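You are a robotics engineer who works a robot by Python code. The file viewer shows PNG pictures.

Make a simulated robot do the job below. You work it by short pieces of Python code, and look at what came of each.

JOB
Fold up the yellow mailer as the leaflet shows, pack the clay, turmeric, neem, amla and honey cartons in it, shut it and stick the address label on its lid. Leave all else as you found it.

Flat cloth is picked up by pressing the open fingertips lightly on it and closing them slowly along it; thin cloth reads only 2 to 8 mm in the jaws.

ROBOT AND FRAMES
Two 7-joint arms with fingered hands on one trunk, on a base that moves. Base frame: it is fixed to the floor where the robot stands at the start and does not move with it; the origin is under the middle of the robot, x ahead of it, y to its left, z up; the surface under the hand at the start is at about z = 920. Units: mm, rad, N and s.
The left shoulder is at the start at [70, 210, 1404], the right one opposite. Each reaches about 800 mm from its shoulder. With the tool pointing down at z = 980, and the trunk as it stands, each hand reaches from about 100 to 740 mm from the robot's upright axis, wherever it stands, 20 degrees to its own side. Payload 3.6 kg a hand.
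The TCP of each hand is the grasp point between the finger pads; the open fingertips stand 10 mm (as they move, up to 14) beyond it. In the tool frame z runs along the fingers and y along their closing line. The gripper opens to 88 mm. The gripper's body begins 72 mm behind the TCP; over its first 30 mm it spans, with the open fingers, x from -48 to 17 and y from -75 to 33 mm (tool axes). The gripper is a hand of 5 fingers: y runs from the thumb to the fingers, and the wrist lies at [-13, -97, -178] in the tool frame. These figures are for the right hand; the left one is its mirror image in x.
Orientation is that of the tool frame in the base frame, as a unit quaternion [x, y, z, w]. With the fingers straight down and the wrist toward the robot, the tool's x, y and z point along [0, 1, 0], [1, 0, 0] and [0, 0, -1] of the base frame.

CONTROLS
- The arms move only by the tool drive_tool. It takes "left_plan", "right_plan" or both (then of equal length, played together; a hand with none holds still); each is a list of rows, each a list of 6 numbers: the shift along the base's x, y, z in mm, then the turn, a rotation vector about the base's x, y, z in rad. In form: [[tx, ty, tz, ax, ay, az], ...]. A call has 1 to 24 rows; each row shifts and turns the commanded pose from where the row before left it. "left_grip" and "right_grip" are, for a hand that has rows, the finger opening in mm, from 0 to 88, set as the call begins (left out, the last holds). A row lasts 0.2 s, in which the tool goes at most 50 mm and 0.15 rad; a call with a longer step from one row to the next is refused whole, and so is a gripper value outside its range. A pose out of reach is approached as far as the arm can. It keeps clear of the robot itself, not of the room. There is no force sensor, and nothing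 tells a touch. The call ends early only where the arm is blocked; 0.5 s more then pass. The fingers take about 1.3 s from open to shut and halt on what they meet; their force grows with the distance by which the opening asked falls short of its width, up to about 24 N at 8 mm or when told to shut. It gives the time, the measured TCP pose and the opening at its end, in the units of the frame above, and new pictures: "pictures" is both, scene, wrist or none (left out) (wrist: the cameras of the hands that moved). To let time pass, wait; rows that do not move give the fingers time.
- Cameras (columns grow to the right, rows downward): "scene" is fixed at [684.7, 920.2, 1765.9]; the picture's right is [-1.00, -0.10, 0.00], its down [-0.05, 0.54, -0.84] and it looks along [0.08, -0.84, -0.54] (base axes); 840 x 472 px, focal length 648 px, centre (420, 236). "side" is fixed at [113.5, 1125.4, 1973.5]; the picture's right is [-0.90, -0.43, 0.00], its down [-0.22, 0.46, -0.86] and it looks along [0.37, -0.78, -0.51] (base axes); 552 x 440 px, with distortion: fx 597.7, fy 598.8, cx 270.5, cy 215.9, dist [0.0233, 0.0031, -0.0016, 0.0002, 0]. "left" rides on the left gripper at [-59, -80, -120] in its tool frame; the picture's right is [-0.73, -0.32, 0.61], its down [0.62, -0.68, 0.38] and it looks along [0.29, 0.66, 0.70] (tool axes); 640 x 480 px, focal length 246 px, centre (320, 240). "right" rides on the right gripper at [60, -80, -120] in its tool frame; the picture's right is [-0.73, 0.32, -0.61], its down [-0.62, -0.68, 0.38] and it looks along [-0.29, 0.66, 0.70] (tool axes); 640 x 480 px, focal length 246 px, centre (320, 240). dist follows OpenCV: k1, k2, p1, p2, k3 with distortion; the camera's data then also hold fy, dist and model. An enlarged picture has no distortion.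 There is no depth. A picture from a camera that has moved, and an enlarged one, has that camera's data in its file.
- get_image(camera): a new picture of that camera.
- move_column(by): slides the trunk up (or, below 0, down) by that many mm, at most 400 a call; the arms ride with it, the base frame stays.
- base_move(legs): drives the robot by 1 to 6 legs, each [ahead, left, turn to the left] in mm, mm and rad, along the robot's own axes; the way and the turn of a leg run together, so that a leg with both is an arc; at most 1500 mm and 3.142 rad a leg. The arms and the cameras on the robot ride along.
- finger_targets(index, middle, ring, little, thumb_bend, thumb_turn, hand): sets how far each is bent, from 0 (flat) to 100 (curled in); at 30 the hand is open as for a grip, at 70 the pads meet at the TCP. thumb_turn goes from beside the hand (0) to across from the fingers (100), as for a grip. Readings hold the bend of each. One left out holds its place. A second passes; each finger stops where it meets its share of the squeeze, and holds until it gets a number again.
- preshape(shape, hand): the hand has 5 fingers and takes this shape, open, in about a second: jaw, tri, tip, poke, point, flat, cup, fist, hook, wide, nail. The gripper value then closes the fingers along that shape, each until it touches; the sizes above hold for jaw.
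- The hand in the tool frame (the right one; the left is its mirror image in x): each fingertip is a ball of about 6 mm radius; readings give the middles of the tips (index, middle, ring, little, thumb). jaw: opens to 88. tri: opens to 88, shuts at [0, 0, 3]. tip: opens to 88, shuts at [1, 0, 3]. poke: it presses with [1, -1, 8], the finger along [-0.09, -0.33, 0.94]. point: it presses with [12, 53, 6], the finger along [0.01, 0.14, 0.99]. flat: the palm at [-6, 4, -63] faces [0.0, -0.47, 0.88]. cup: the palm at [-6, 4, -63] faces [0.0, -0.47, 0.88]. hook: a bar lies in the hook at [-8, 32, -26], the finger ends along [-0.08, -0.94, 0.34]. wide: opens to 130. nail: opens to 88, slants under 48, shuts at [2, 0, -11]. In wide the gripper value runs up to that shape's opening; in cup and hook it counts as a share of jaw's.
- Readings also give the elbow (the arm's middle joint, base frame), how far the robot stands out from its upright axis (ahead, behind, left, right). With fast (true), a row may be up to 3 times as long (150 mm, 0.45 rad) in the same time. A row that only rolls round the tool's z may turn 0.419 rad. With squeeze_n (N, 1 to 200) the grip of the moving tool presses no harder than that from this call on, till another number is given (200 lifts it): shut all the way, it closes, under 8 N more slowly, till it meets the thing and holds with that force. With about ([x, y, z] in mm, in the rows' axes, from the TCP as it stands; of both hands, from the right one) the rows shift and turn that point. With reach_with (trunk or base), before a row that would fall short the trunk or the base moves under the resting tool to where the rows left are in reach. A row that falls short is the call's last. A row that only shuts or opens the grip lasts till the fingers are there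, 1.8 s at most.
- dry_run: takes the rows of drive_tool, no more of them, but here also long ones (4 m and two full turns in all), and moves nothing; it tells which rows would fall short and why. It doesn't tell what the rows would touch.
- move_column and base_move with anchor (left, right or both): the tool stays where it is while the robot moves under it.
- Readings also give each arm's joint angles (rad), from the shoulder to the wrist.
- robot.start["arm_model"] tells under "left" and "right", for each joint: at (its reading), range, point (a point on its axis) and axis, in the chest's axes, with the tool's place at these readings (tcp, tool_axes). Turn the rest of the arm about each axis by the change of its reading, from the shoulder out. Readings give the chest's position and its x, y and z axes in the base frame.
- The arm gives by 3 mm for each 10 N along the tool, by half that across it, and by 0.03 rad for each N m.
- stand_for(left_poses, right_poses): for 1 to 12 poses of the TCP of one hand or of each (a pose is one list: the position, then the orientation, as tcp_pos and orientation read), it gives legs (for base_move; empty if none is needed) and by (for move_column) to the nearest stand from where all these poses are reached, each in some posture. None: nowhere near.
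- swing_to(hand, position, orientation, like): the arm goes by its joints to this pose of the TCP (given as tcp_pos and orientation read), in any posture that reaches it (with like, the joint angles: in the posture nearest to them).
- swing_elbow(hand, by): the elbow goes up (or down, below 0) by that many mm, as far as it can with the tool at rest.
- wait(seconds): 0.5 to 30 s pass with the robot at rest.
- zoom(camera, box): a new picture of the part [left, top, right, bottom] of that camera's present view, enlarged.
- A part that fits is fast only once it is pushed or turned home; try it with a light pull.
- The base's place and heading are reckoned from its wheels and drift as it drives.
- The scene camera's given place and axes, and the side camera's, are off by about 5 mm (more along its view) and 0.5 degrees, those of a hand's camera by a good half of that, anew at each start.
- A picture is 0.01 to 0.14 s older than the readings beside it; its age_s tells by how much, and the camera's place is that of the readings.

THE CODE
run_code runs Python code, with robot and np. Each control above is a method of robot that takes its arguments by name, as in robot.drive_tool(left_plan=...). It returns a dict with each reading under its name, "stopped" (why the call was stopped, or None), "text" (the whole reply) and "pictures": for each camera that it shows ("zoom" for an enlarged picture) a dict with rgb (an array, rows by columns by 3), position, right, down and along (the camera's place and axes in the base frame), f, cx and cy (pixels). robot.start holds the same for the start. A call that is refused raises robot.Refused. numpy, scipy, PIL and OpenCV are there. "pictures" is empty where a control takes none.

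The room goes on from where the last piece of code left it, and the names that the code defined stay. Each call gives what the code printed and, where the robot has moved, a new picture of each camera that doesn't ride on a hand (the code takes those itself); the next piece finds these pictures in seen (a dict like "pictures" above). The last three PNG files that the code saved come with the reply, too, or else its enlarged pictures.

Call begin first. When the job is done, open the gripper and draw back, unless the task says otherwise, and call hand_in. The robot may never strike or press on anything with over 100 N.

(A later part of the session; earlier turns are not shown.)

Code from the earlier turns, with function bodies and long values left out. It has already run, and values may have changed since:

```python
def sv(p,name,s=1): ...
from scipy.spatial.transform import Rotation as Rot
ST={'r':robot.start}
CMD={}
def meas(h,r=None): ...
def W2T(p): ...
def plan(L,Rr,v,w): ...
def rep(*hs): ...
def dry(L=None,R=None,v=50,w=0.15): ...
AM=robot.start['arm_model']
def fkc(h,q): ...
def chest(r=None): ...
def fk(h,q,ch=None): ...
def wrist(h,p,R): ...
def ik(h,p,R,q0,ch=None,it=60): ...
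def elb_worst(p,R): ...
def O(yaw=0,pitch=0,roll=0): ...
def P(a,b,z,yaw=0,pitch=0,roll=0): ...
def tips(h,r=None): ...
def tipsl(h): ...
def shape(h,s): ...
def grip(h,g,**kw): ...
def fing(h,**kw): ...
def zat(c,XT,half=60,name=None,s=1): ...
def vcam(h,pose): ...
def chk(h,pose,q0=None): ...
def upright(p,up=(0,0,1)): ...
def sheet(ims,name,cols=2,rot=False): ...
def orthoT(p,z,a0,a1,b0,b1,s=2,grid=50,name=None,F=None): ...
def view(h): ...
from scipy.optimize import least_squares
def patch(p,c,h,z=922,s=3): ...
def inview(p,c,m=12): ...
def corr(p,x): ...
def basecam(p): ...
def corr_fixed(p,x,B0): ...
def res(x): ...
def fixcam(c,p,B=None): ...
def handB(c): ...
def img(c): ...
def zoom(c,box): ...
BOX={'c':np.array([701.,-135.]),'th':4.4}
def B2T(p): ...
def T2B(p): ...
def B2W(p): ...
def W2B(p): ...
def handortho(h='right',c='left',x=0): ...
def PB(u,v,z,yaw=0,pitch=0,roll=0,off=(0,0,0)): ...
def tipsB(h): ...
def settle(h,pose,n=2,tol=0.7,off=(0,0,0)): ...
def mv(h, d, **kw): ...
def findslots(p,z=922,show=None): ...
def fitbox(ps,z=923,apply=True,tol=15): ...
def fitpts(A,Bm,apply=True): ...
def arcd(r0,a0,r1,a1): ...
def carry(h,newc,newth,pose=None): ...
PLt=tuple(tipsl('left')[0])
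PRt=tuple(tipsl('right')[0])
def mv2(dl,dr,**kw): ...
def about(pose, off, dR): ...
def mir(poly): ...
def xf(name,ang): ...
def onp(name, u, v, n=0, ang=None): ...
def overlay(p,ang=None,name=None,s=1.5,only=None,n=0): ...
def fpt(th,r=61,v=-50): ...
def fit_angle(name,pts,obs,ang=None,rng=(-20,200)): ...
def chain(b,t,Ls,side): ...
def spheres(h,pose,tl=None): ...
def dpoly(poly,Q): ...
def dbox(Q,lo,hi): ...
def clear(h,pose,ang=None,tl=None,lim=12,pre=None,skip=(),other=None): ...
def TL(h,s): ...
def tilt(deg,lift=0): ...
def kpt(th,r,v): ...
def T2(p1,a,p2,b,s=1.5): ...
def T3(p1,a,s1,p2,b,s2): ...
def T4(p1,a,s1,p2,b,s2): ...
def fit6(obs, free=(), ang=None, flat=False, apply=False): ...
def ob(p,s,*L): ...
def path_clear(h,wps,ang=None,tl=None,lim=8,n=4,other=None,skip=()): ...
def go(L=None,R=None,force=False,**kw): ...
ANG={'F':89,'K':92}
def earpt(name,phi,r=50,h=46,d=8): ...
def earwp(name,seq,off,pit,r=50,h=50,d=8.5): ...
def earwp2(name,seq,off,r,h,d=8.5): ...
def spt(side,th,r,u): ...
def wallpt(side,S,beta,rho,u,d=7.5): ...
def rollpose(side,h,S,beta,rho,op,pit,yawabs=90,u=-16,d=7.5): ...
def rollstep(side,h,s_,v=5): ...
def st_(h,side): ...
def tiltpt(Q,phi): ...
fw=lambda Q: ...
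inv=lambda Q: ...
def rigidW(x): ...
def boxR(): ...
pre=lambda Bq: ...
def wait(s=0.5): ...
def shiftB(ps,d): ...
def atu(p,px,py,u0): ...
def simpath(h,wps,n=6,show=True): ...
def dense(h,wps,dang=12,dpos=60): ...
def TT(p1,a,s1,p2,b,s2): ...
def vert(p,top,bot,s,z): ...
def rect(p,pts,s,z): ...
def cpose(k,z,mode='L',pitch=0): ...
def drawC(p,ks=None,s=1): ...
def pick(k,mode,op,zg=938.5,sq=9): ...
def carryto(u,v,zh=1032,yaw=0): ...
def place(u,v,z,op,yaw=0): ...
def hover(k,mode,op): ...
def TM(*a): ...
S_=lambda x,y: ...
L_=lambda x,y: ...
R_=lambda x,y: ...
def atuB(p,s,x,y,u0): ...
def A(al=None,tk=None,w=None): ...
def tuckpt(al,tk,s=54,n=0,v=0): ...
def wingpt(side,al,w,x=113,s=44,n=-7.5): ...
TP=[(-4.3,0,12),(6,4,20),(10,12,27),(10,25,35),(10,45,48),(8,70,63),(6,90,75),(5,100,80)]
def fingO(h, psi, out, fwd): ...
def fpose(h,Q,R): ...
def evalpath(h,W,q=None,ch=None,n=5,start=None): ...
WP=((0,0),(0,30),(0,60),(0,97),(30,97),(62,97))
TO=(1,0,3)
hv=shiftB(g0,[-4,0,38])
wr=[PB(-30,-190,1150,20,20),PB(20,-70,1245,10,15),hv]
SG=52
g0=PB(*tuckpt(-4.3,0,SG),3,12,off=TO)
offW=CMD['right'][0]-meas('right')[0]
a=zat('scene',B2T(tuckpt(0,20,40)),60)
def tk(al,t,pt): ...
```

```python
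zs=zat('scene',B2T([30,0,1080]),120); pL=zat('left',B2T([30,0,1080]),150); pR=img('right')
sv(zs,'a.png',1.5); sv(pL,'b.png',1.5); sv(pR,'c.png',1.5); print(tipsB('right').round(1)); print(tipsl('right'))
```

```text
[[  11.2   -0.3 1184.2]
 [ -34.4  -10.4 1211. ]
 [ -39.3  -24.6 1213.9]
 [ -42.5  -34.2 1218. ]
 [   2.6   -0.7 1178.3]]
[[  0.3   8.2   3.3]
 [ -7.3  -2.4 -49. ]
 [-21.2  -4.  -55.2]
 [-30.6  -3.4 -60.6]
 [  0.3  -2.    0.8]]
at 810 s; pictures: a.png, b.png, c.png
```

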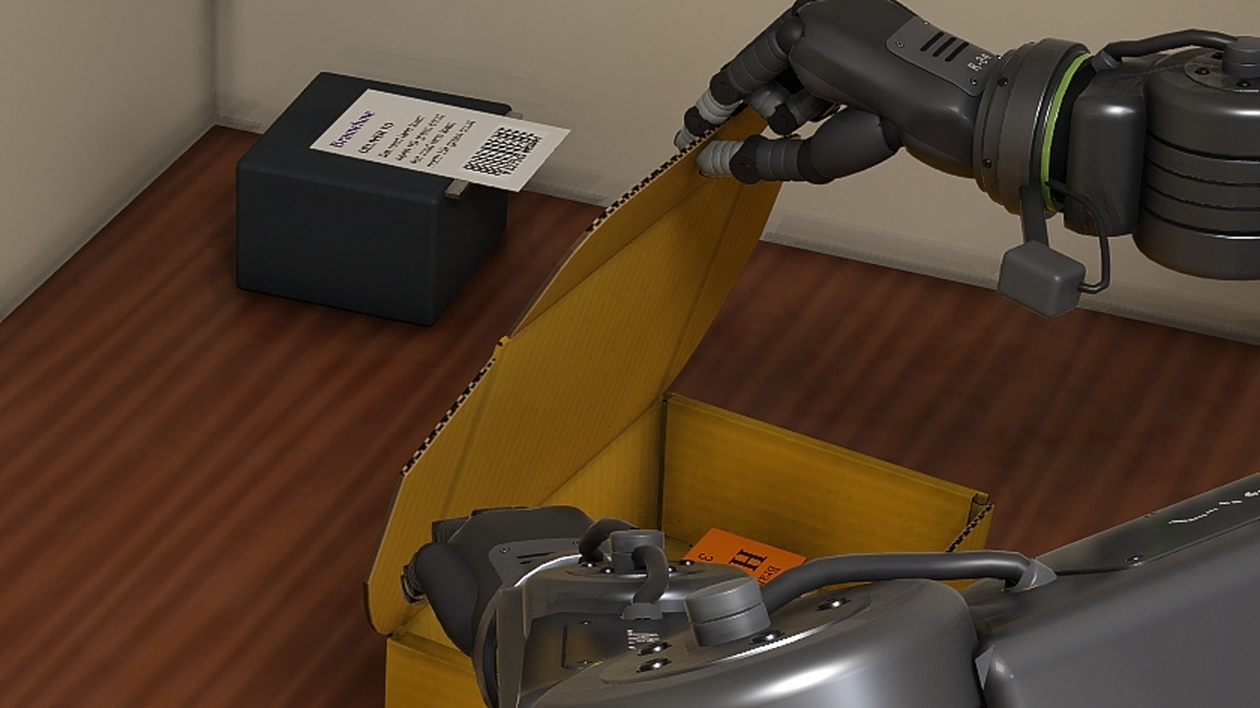

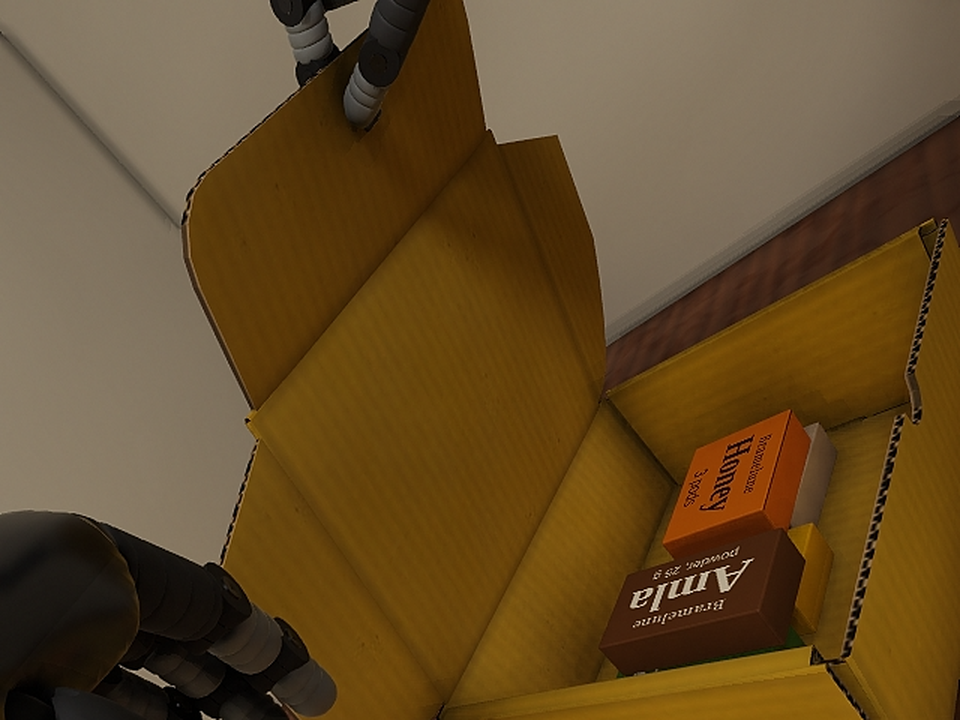

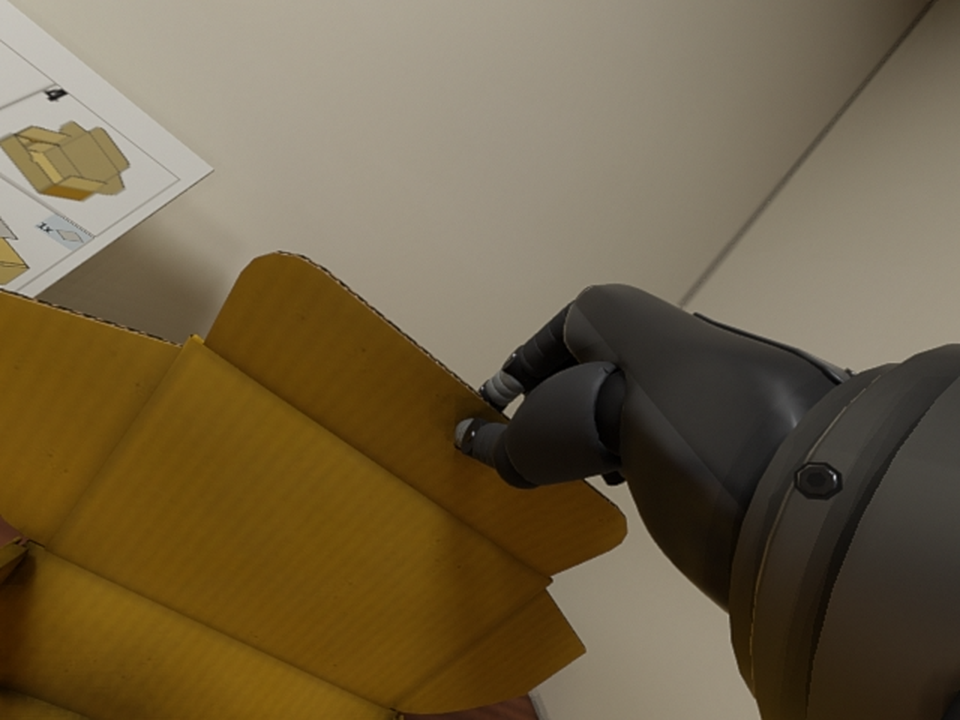

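```python
o=ob(zs,1.5,('lid',298,108,0,502,338),('F',-147,-115.5,0,993,505),('SL',78,189.5,-1.5,387,638),('tuck',364,0,0,650,177))[:3]+ob(pL,1.5,('lid',298,108,0,249,420),('lid',298,-108,0,490,130),('wR',270,-169,0,556,136),('F',-147,-115.5,0,945,220),('F',-147,115.5,0,845,660),('tuck',364,85,0,197,185),('tuck',345,103,0,189,265))+ob(pR,1.5,('lid',298,108,0,192,335),('lid',298,-108,0,552,581),('wR',270,-169,0,585,650),('tuck',364,85,0,298,255),('tuck',345,-103,0,615,548))
x=fit6(o,free=('lid','tuck'),flat=True,apply=True); x=fit6(o,free=('lid','tuck'),flat=False)
print(tipsB('right')[[0,4]].round(1),[tuckpt(ANG['lid']-1,ANG['tuck'],s).round(1) for s in (0,52,66)])
```

```text
shift [-8.4  1.8  0. ] rpy [-0.  0.  2.] {'lid': 15.9, 'tuck': 16.9} res [3.5 1.8 3.3 1.5 1.1 0.6 1.4 1.  3.  2.4 1.7 1.8 2.6 3.8 2.7]
{'c': array([662.99, -48.24]), 'th': np.float64(-8.371770284312404)}
shift [-1.3  0.7  0.6] rpy [ 0.1  0.7 -0. ] {'lid': 16.3, 'tuck': 17.2} res [3.6 1.3 3.6 1.7 1.3 0.2 0.5 1.  2.9 2.4 1.9 1.4 2.3 3.8 2.5]
[[  19.6   -2.7 1184.2]
 [  11.    -2.8 1178.3]] [array([  39.6,    0. , 1137.4]), array([  12.2,    0. , 1181.6]), array([   4.9,    0. , 1193.5])]
at 810 s; pictures: none, as the robot has not moved
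```

```python
def errB(h): return (W2B(meas(h)[0])-W2B(CMD[h][0])).round(1)
def tuckIK(Q,s):
    so=least_squares(lambda x: (tuckpt(x[0],x[1],s)-Q)[[0,2]],[12,50]); return so.x.round(1)
offW=np.array([1.0,2.0,0])
def tk(al,t,pt): p,R=PB(*tuckpt(al,t,SG,v=-2),1,pt,off=TO); return (p+offW,R)
for x_ in ((12,52,52),(13,60,58),(13,70,66)):
    go(R=tk(*x_),v=4,w=0.04,quiet=True); wait(); e=errB('right'); Q=tipsB('right')[[0,4]].mean(0); print(x_,e,tuckIK(Q,SG))
    if e[2]>12: break
ANG.update(A(*tuckIK(Q,SG)))
sheet([overlay(zat('scene',B2T([30,0,1070]),150),s=1,only=['lid','tuck','base']),overlay(img('left'),s=1,only=['lid','tuck','base']),img('right')],'a.png')
```

```text
(12, 52, 52) [-3.3 -3.4  7.2] [16.3 28.6]
(13, 60, 58) [-4.7 -2.8  4.1] [15.8 45.1]
(13, 70, 66) [-3.  -2.9  3.3] [14.4 59. ]
at 816 s; pictures: scene, side, a.png
```

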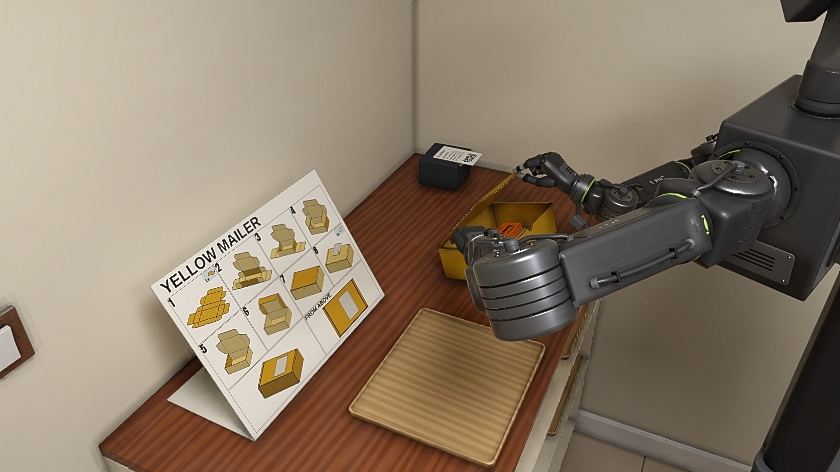

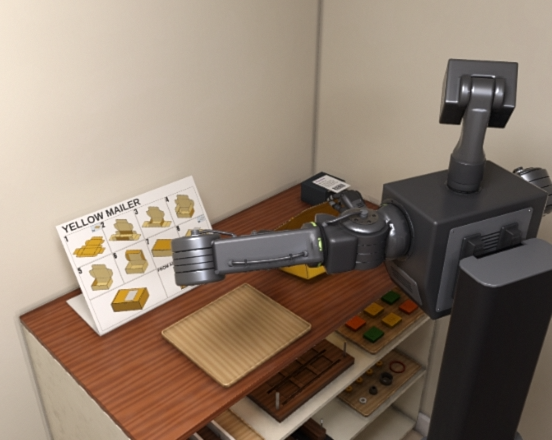

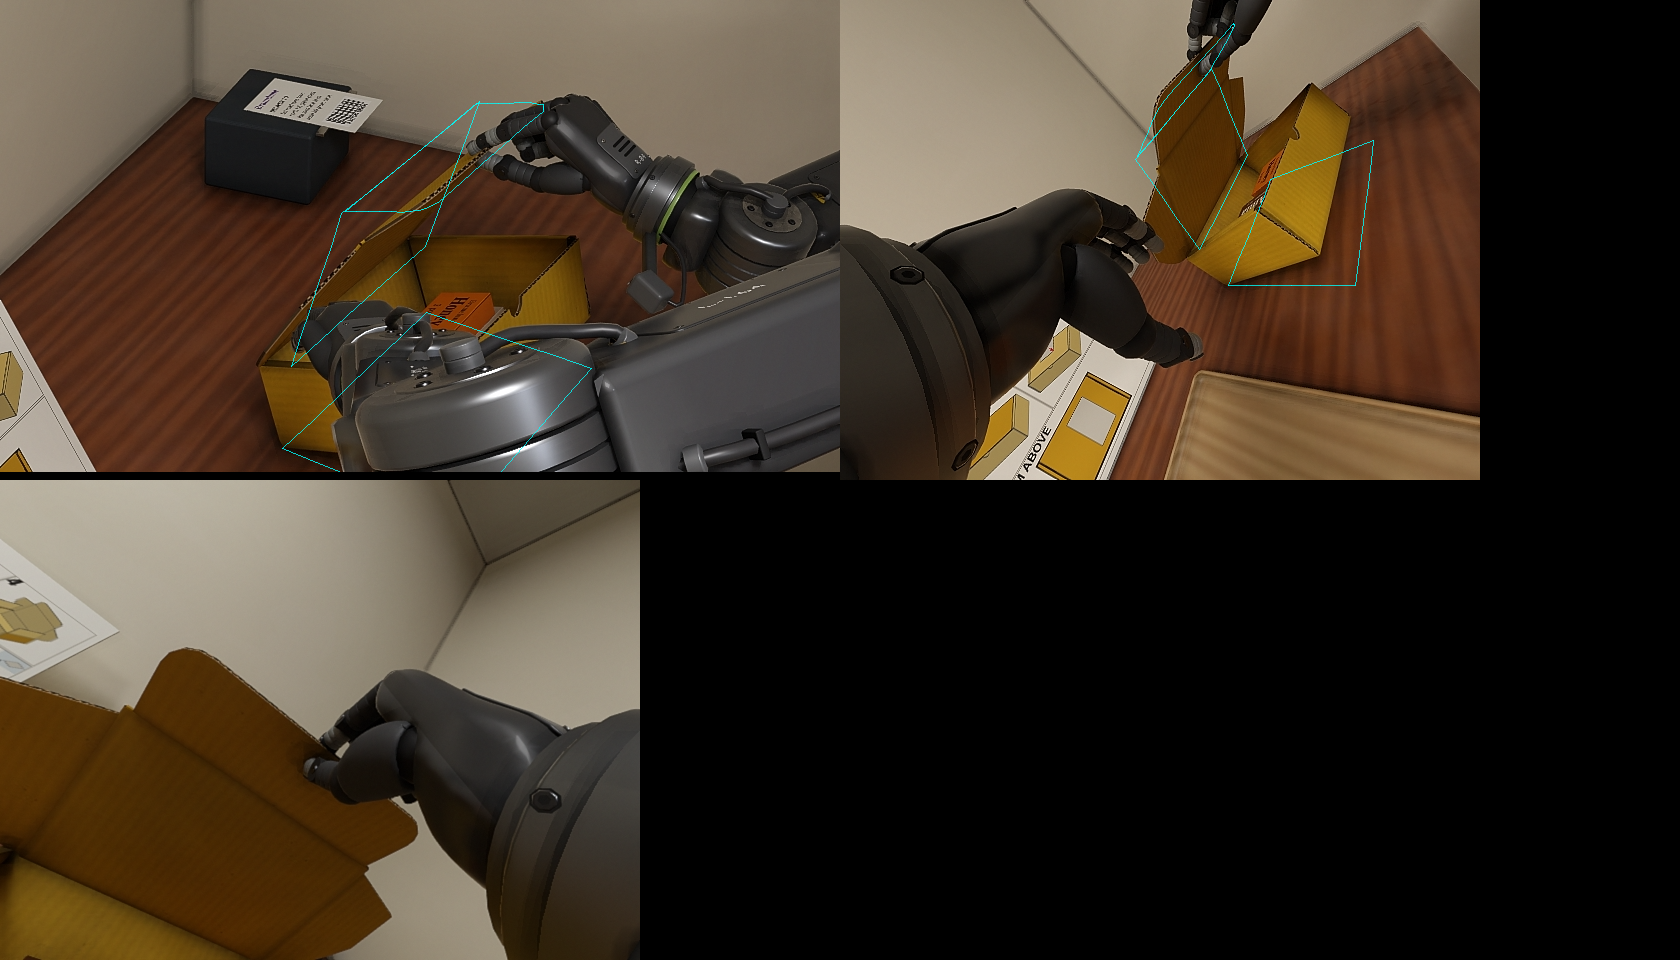

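```python
go(R=[tk(13,60,58),tk(12,52,52),tk(14,35,44),tk(16,15,36)],v=3.5,w=0.035); wait(); print(errB('right'))
ANG.update(A(18,10))
zs=zat('scene',B2T([30,0,1060]),140); pL=zat('left',B2T([20,20,1060]),170); pR=img('right')
sv(zs,'a.png',1.5); sv(pL,'b.png',1.5)
```

```text
R t819 T [ 671.2  -53.  1183.5] err [ 0.1 -2.8 -0.2] rot [-0.1  0.1 -0.2] g 0.0 elbT [ 331. -286. 1217.] q [ 1.02  0.49 -1.27  2.06 -0.05 -1.33  1.24]
[ 0.8 -2.7  0. ]
at 820 s; pictures: scene, side, a.png, b.png
```

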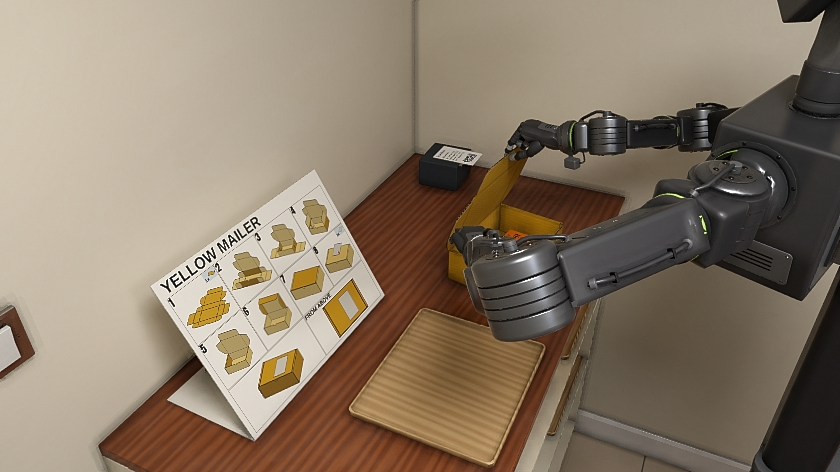

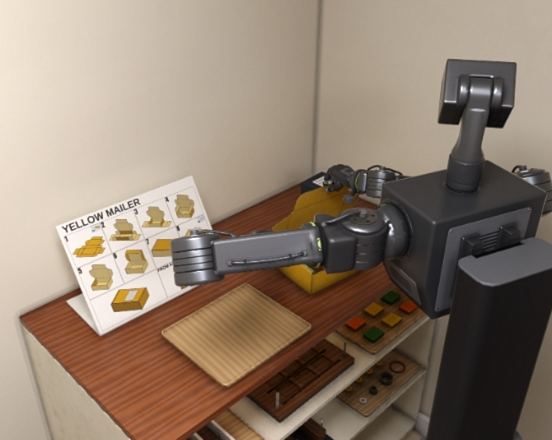

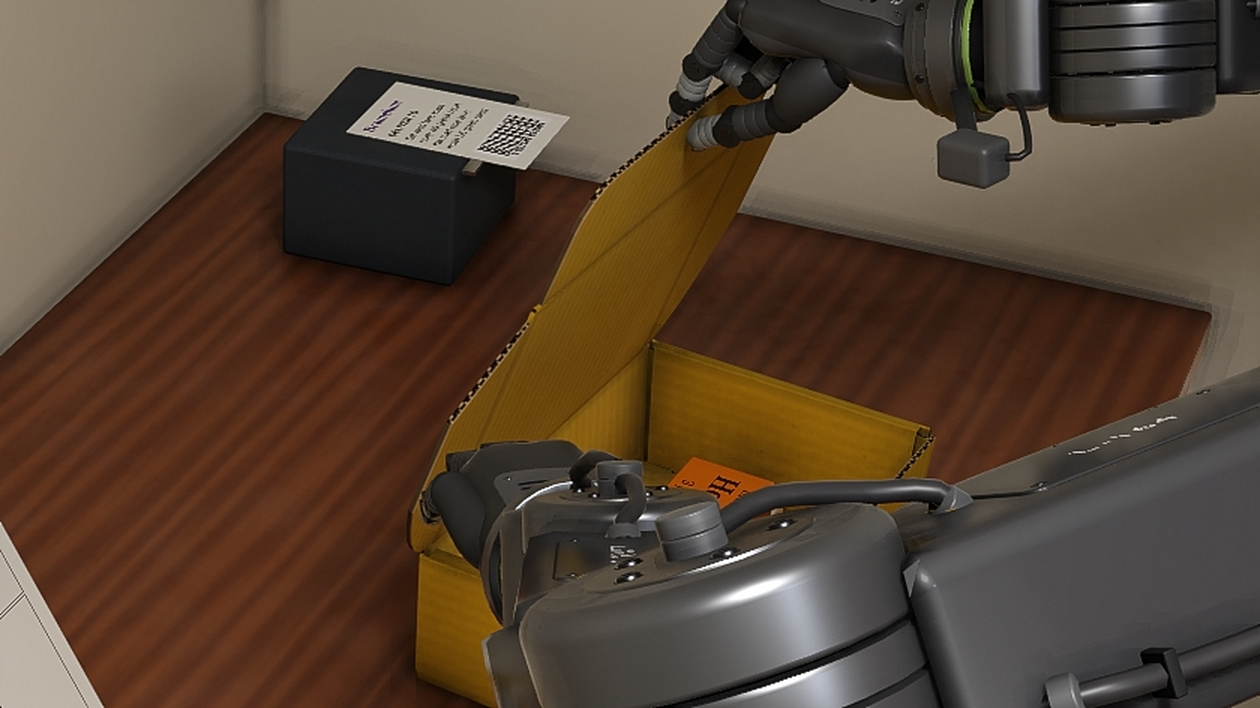

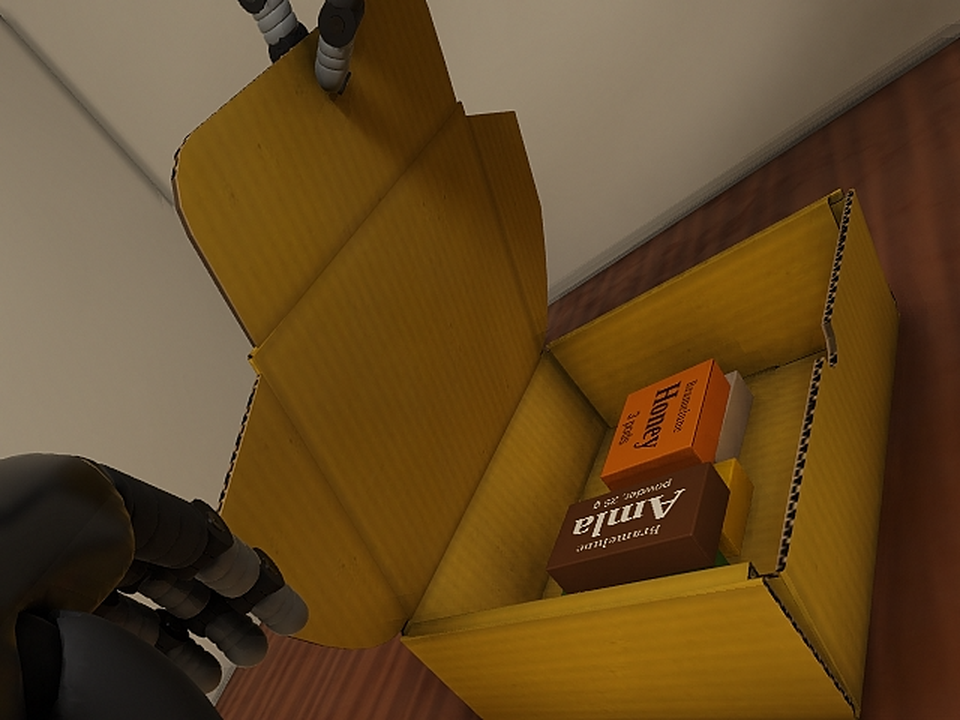

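```python
o=ob(zs,1.5,('lid',298,108,0,536,306),('F',-147,-115.5,0,933,438),('SL',78,189.5,-1.5,418,553),('base',78,120,-1.5,417,675))+ob(pL,1.5,('lid',298,108,0,251,357),('lid',298,-108,0,459,102),('wR',270,-169,0,514,111),('F',-147,-115.5,0,853,190),('F',-147,115.5,0,781,571),('SL',-78,189.5,-1.5,762,577),('SL',78,189.5,-1.5,402,640),('tuck',345,103,0,177,205))
x=fit6(o,free=('lid','tuck'),flat=True,apply=True)
TOL=(-1,0,3)
mv('left',[-15,15,0],quiet=True); shape('left','tip'); grip('left',40)
g0=PB(-45,115,975,-85,12,off=TOL); hv=shiftB(g0,[0,8,45])
simpath('left',[hv,g0]); path_clear('left',[hv,g0],lim=12,other=(CMD['right'],))
for x_ in ((12,60,60),(12,100,85)): print(clear('left',g0,A(*x_[:2]),lim=40,other=(tk(*x_),),skip=('SL','TL','IL','F','eFL')),'|',clear('right',tk(*x_),A(*x_[:2]),lim=25))
```

```text
shift [-0.4 -5.1  0. ] rpy [0.  0.  0.7] {'lid': 18.6, 'tuck': 0.6} res [3.3 2.  1.4 2.8 0.9 1.3 1.4 0.5 1.7 1.2 2.1 5.6]
{'c': array([661.87, -53.23]), 'th': np.float64(-7.721557005735262)}
e0.0 [ 1.71  0.75 -2.38  1.78 -0.12  0.21  1.46] [ 576.  412. 1370.] [ 654.  206. 1177.]
e0.1 [ 1.53  0.72 -2.29  1.67 -0.13  0.2   1.39] [ 579.  401. 1329.] [ 653.  198. 1132.]
0  | e0.0 q[ 1.72  0.75 -2.39  1.78 -0.08  0.21  1.42] elb[ 576.  411. 1371.] wr[ 654.  206. 1177.]
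1 0.75[TL:idxT=12 IL:idxT=12] 1.00[eFL:mid2=8 SL:mid2=6 TL:mid2=5 IL:mid2=6] | e0.0 q[ 1.51  0.74 -2.25  1.67 -0.28  0.2   1.53] elb[ 577.  405. 1324.] wr[ 653.  198. 1132.]
eKL:ring1=37 | tuck:thumbT=-7
eKL:ring1=37 | tuck:thumbT=-8
at 824 s; pictures: scene, side
```

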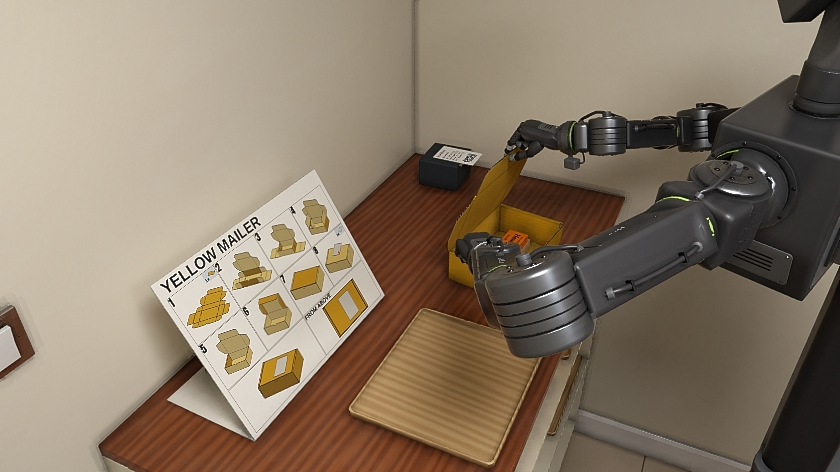

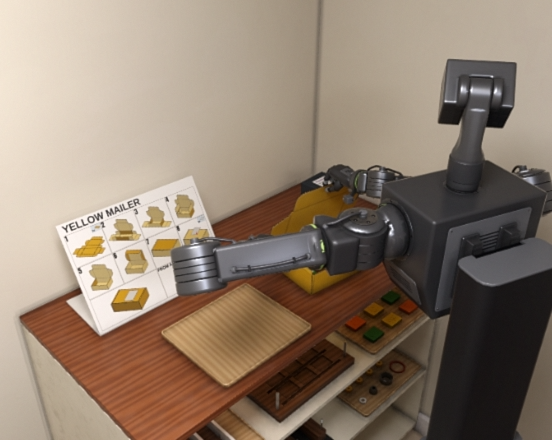

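```python
go(L=dense('left',hv),quiet=True); settle('left',hv); off=CMD['left'][0]-meas('left')[0]; go(L=(g0[0]+off,g0[1]),v=15,quiet=True); settle('left',g0)
grip('left',0,squeeze_n=20); wait(); mv('left',[0,0,-2],v=2,quiet=True); print(ST['r']['left_grip_width'],errB('left'),tipsB('left')[[0,4]].round(1))
Q=tipsB('right')[[0,4]].mean(0); Hh=tuckpt(ANG['lid']-1,0,0); SG=float(np.linalg.norm((Q-Hh)[[0,2]])); print(Q,SG)
offW=CMD['right'][0]-B2W(Q)+CMD['right'][1].apply(TO); print(offW.round(1)); VQ=Q[1]
def tk(al,t,pt): p,R=PB(*tuckpt(al,t,SG,v=VQ),1,pt,off=TO); return (p+offW,R)
for x_ in ((16,22,44),(15,38,52),(14,52,58),(13,65,66)):
    go(R=tk(*x_),v=3,w=0.04,quiet=True); wait(); e=errB('right'); Q=tipsB('right')[[0,4]].mean(0); print(x_,e,tuckIK(Q,SG),'L',errB('left'))
    if e[2]>11: break
ANG.update(A(*tuckIK(Q,SG)))
sheet([overlay(zat('scene',B2T([30,0,1070]),150),s=1,only=['lid','tuck','base']),overlay(img('left'),s=1,only=['lid','tuck','base']),img('right')],'a.png')
```

```text
3.8 [ 1.  -1.7  2.5] [[-43.2 109.1 974.3]
 [-43.2 125.1 971.5]]
[  12.99    1.65 1183.5 ] 52.00107165613182
[-0.6  4.3 -2.2]
(16, 22, 44) [-0.2 -3.4  1.4] [19.3  8.5] L [ 1.1 -1.8  2.4]
(15, 38, 52) [-1.1 -3.5  1.2] [17.1 30.3] L [ 0.9 -2.1  2.4]
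(14, 52, 58) [-2.1 -3.4  3.2] [16.4 40.9] L [ 0.7 -2.   2.4]
(13, 65, 66) [-2.9 -4.   3.8] [15.6 52.5] L [-0.1 -3.8  3.6]
at 842 s; pictures: scene, side, a.png
```

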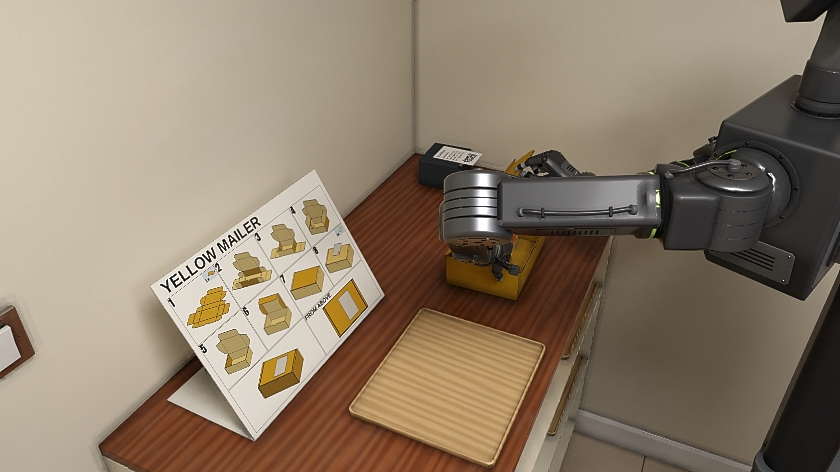

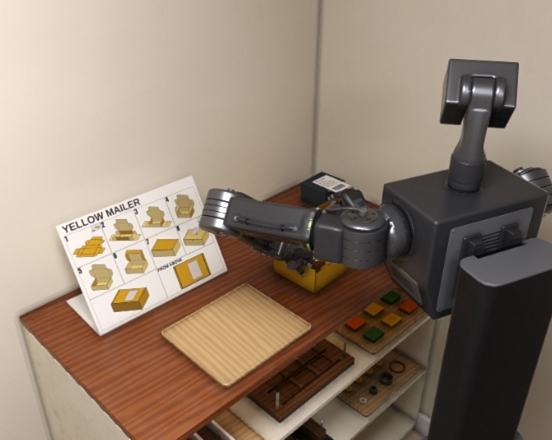

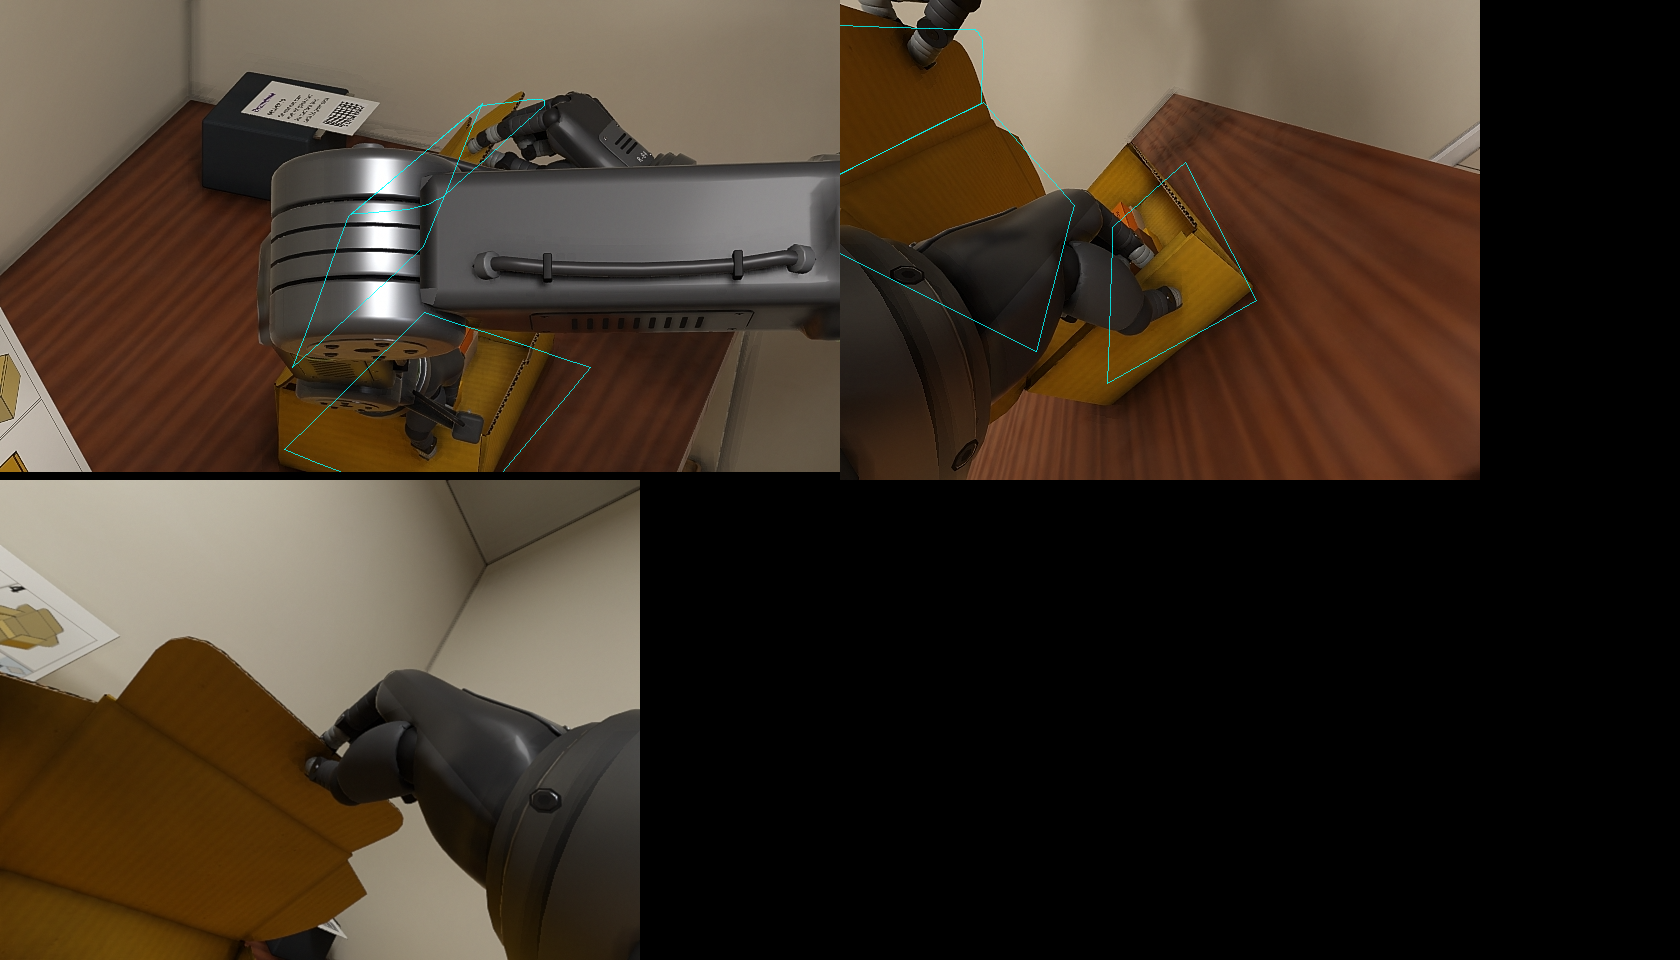

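```python
zs=zat('scene',B2T([20,0,1030]),140); pL=img('left'); pR=img('right')
sv(zs,'a.png',1.5); sv(pL,'b.png',1.5); sv(pR,'c.png',1.5)
print(tipsB('left')[[0,4]].round(1))
```

```text
[[-43.4 105.8 974.8]
 [-45.7 121.9 973.9]]
at 842 s; pictures: a.png, b.png, c.png
```

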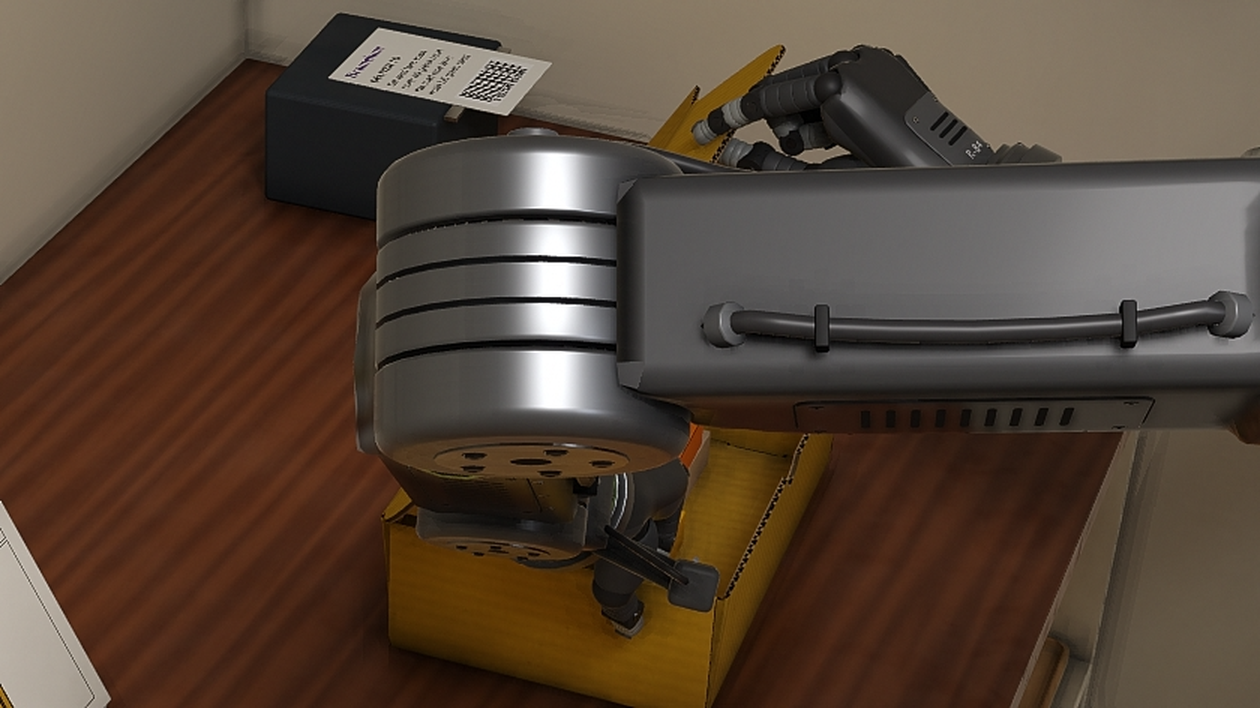

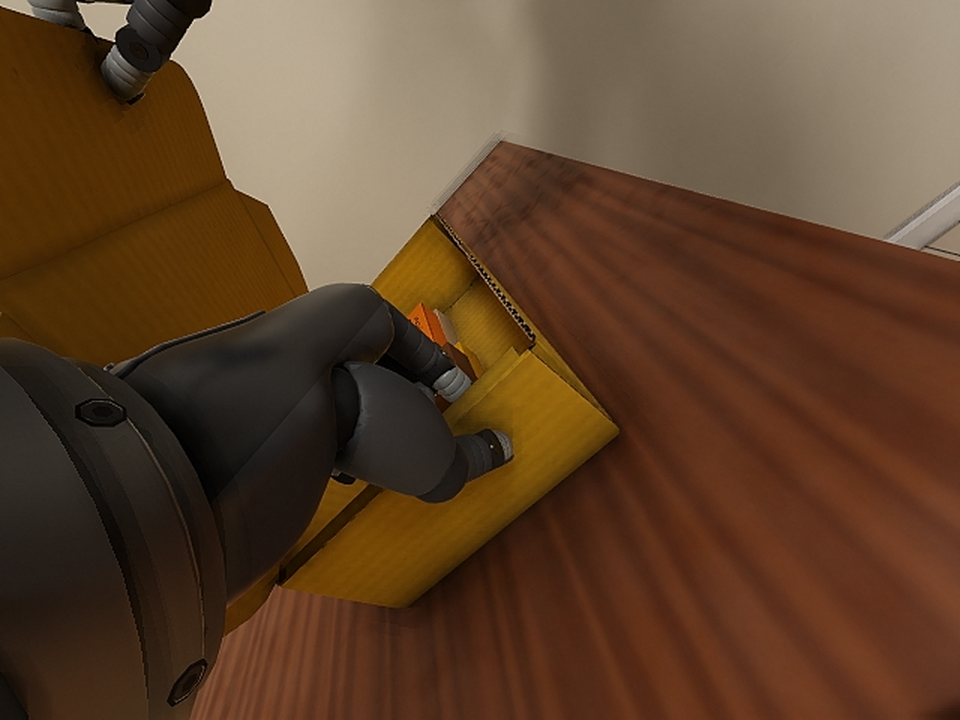

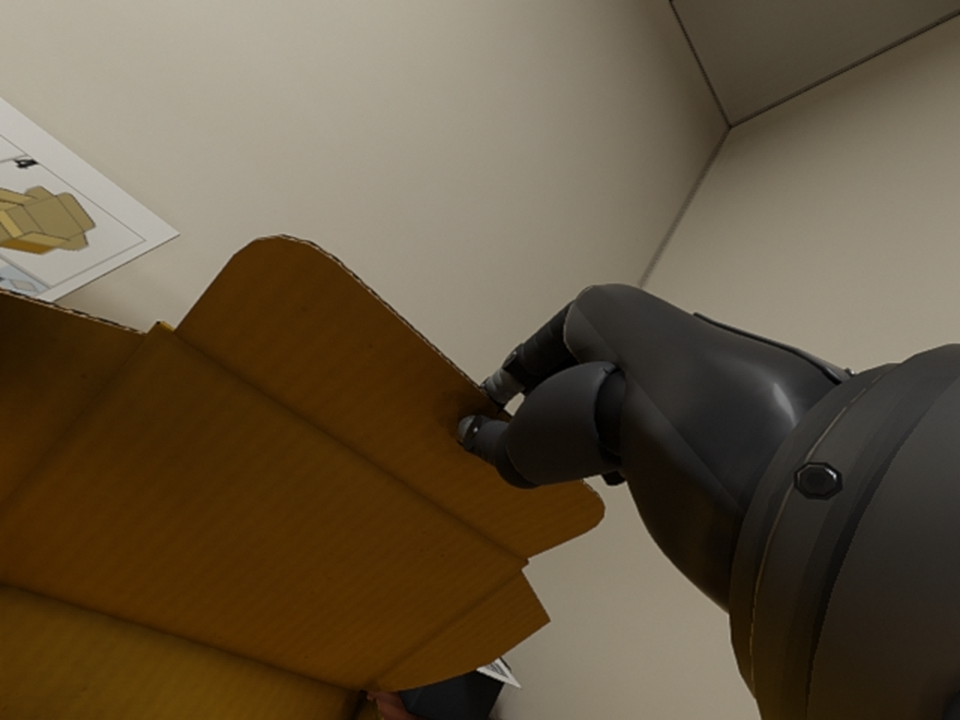

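```python
o=ob(zs,1.5,('base',78,120,-1.5,389,646),('wR',270,-169,0,697,86),('SL',78,189.5,-1.5,384,524))+ob(pL,1.5,('lid',298,-108,0,231,181),('wR',270,-169,0,268,206),('F',-147,-115.5,0,436,212),('F',-147,115.5,0,536,341),('base',-78,120,-1.5,619,434),('base',78,120,-1.5,405,607))+ob(pR,1.5,('lid',298,108,0,160,322),('lid',298,-108,0,528,562),('wR',270,-169,0,550,620),('tuck',364,85,0,282,236),('tuck',345,-103,0,590,528))
x=fit6(o,free=('lid','tuck'),flat=False); x=fit6(o,free=('lid','tuck'),flat=True,apply=True)
Q=tipsB('right')[[0,4]].mean(0); print(Q,tuckIK(Q,SG)); print(tipsB('left')[[0,4]].mean(0))
```

```text
shift [17.2  7.   0.8] rpy [-0.6  2.1  9.8] {'lid': 32.4, 'tuck': 20.4} res [4.6 1.  2.9 3.1 3.1 2.1 2.9 2.1 4.2 1.8 1.2 2.  8.3 3.5]
shift [19.   8.7 -0. ] rpy [-0.   0.  10.7] {'lid': 31.0, 'tuck': 21.5} res [ 4.5  0.3  1.3  3.   2.4  4.7  2.1  3.4  4.6  2.   1.5  1.5 10.3  5.8]
{'c': array([681.87, -47.2 ]), 'th': np.float64(2.9930382576458037)}
[ -30.24   -2.46 1156.38] [25.8 30.6]
[-42.88 115.18 974.35]
at 842 s; pictures: none, as the robot has not moved
```

```python
def tipTL(h,op):
    t=np.array([[0.3,op/2+5.5,3],[-7.2,-3,-39],[-21,-6,-46],[-31,-7,-52],[0.2,-op/2-5.5,3]]); return t*[(-1 if h=='left' else 1),1,1]
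def straddle(h,al,w,lean=0,st=48,xt=112,si=3,xi=127,gap=0,dyaw=0):
    side='L' if h=='left' else 'R'; sg=1 if h=='left' else -1; a=A(al,None,w)
    T=onp('w'+side,148+xt,sg*(108+st),-8-gap,a)
    I=onp('lid',148+xi,sg*(108+si*(1 if w<=0 else max(0,1-w/30))-7.5*np.tan(np.radians(max(w,0)/2))),7.5+gap,a)
    ex=onp('lid',149,0,0,a)-onp('lid',148,0,0,a); y=(I-T); d=np.linalg.norm(y); y/=d
    z=-ex-(-ex@y)*y; z/=np.linalg.norm(z); z=Rot.from_rotvec(y*np.radians(lean)*sg).apply(z)
    R=boxR()*Rot.from_matrix(np.c_[np.cross(y,z),y,z]); return (B2W((T+I)/2)-R.apply([0,0,3]),R),d-11
for w in (0,30,60,80,100,110):
    ps,op=straddle('left',12,w); print(w,round(op,1),boxR().inv().apply(ps[1].apply([0,0,1])).round(2),clear('left',ps,A(12,0,w),tl=tipTL('left',op),lim=6))
ps,op=straddle('left',12,0,lean=15); print(boxR().inv().apply(ps[1].apply([0,0,1])).round(2))
B0=dict(BOX); qn={'right':[0.7,0.9,-1.0,1.8,1.3,-0.8,0.0],'left':[0.9,1.0,-1.2,1.8,1.4,-0.8,-0.2]}
def st0(h,q):
    p,R,_,_=fk(h,q); return (p,Rot.from_matrix(R))
for c_,th_ in (((630,-45),-20),((600,-35),-20),((620,-45),-28)):
    BOX['c']=np.array(c_,float); BOX['th']=th_
    for h in ('right','left'):
        W=[straddle(h,12,w)[0] for w in (0,20,40,60,80,100)]
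        print(c_,th_,h,evalpath(h,W,q=qn[h],start=st0(h,qn[h])))
BOX.update(B0)
```

```text
0 38.9 [ 0.1  -0.28 -0.95] lid:idxT=1 tuck:mid1=2 wL:thumbT=-0
30 39.8 [ 0.26 -0.29 -0.92] lid:idxT=0 tuck:mid1=1 wL:thumbT=-0
60 37.7 [ 0.39 -0.23 -0.89] lid:idx2=-3 tuck:idx1=-2 wL:thumbT=-0
80 36.0 [ 0.47 -0.16 -0.87] lid:idx2=-5 tuck:idx1=-4 wL:thumbT=-0
100 33.6 [ 0.52 -0.07 -0.85] lid:idx2=-6 tuck:idx1=-5 wL:thumbT=-0
110 32.1 [ 0.54 -0.02 -0.84] lid:idx2=-6 tuck:idx1=-6 wL:thumbT=-0
[ 0.34 -0.36 -0.87]
(630, -45) -20 right e0 margin0.03 |q6|min0.38 elb-373 wr-325 q[ 0.5  0.7 -0.8  2.1 -0.1 -1.1  0.9]
(630, -45) -20 left e0 margin0.03 |q6|min0.38 elb363 wr142 q[ 0.5  0.6 -0.9  2.1 -0.1 -1.1  0.9]
(600, -35) -20 right e0 margin0.03 |q6|min0.49 elb-370 wr-315 q[ 0.3  0.6 -0.7  2.2 -0.1 -1.1  0.8]
(600, -35) -20 left e0 margin0.04 |q6|min0.48 elb391 wr152 q[ 0.3  0.6 -0.7  2.2 -0.1 -1.1  0.8]
(620, -45) -28 right e0 margin0.09 |q6|min0.59 elb-362 wr-320 q[ 0.2  0.4 -0.6  2.2 -0.3 -1.2  0.7]
(620, -45) -28 left e20 margin0.02 |q6|min0.02 elb323 wr153 q[ 1.8  0.6 -2.5  2.1  2.8  1.  -0.8]
at 842 s; pictures: none, as the robot has not moved
```

```python
LP=tipsB('left')[[0,4]].mean(0); LP[2]=973
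offL=CMD['left'][0]-meas('left')[0]; offL[2]=0; offW=np.array([0,2.5,0.])
def tk(al,t,pt,yw=-8): p,R=PB(*tuckpt(al,t,SG,v=VQ),yw,pt,off=TO); return (p+offW,R)
go(R=[tk(27,22,58),tk(24,10,46),tk(21,3,38)],v=4,w=0.04); print(errB('right'),errB('left'))
c1=np.array(BOX['c']); t1=BOX['th']; c2=np.array([625,-42.]); t2=-20; WL=[];WR=[]
for s in np.linspace(0,1,6)[1:]:
    BOX['c']=c1+(c2-c1)*s; BOX['th']=t1+(t2-t1)*s
    WR.append(tk(21,3,38,yw=-8+9*s)); p,R=PB(*LP,-95.7+11*s,12,off=TOL); WL.append((p,R))
print(simpath('right',WR,show=False),simpath('left',WL,show=False))
go(L=WL,R=WR,v=5,w=0.03); wait(); ANG.update(A(21,3))
zs=zat('scene',B2T([20,0,1030]),140); pL=img('left'); pR=img('right')
sheet([overlay(p_,s=1,only=['lid','tuck','base','F','wR']) for p_ in (zs,pL,pR)],'a.png')
```

```text
R t845 T [ 683.6  -48.4 1182. ] err [ 1.3 -4.6 -0.4] rot [-0.  -0.2  0. ] g 0.0 elbT [ 334. -285. 1219.] q [ 1.02  0.48 -1.3   2.02 -0.09 -1.24  1.26]
[ 1.  -4.6 -0.4] [-0.  -2.6  2.9]
0.26660735853238876 0.037168463468274425
L t849 T [624.9  78.6 977.1] err [-0.3 -2.7  1.2] rot [-0.3 -0.2 -0.3] g 4.4 elbT [ 578.  398. 1333.] q [ 1.55  0.71 -2.31  1.61 -0.16  0.41  1.28]
R t849 T [ 625.8  -41.3 1182.9] err [-0.  -1.7  0.5] rot [-0.1  0.2 -0.1] g 0.0 elbT [ 268. -142. 1083.] q [ 0.39  0.08 -0.82  2.16 -0.57 -1.42  0.71]
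at 850 s; pictures: scene, side, a.png
```

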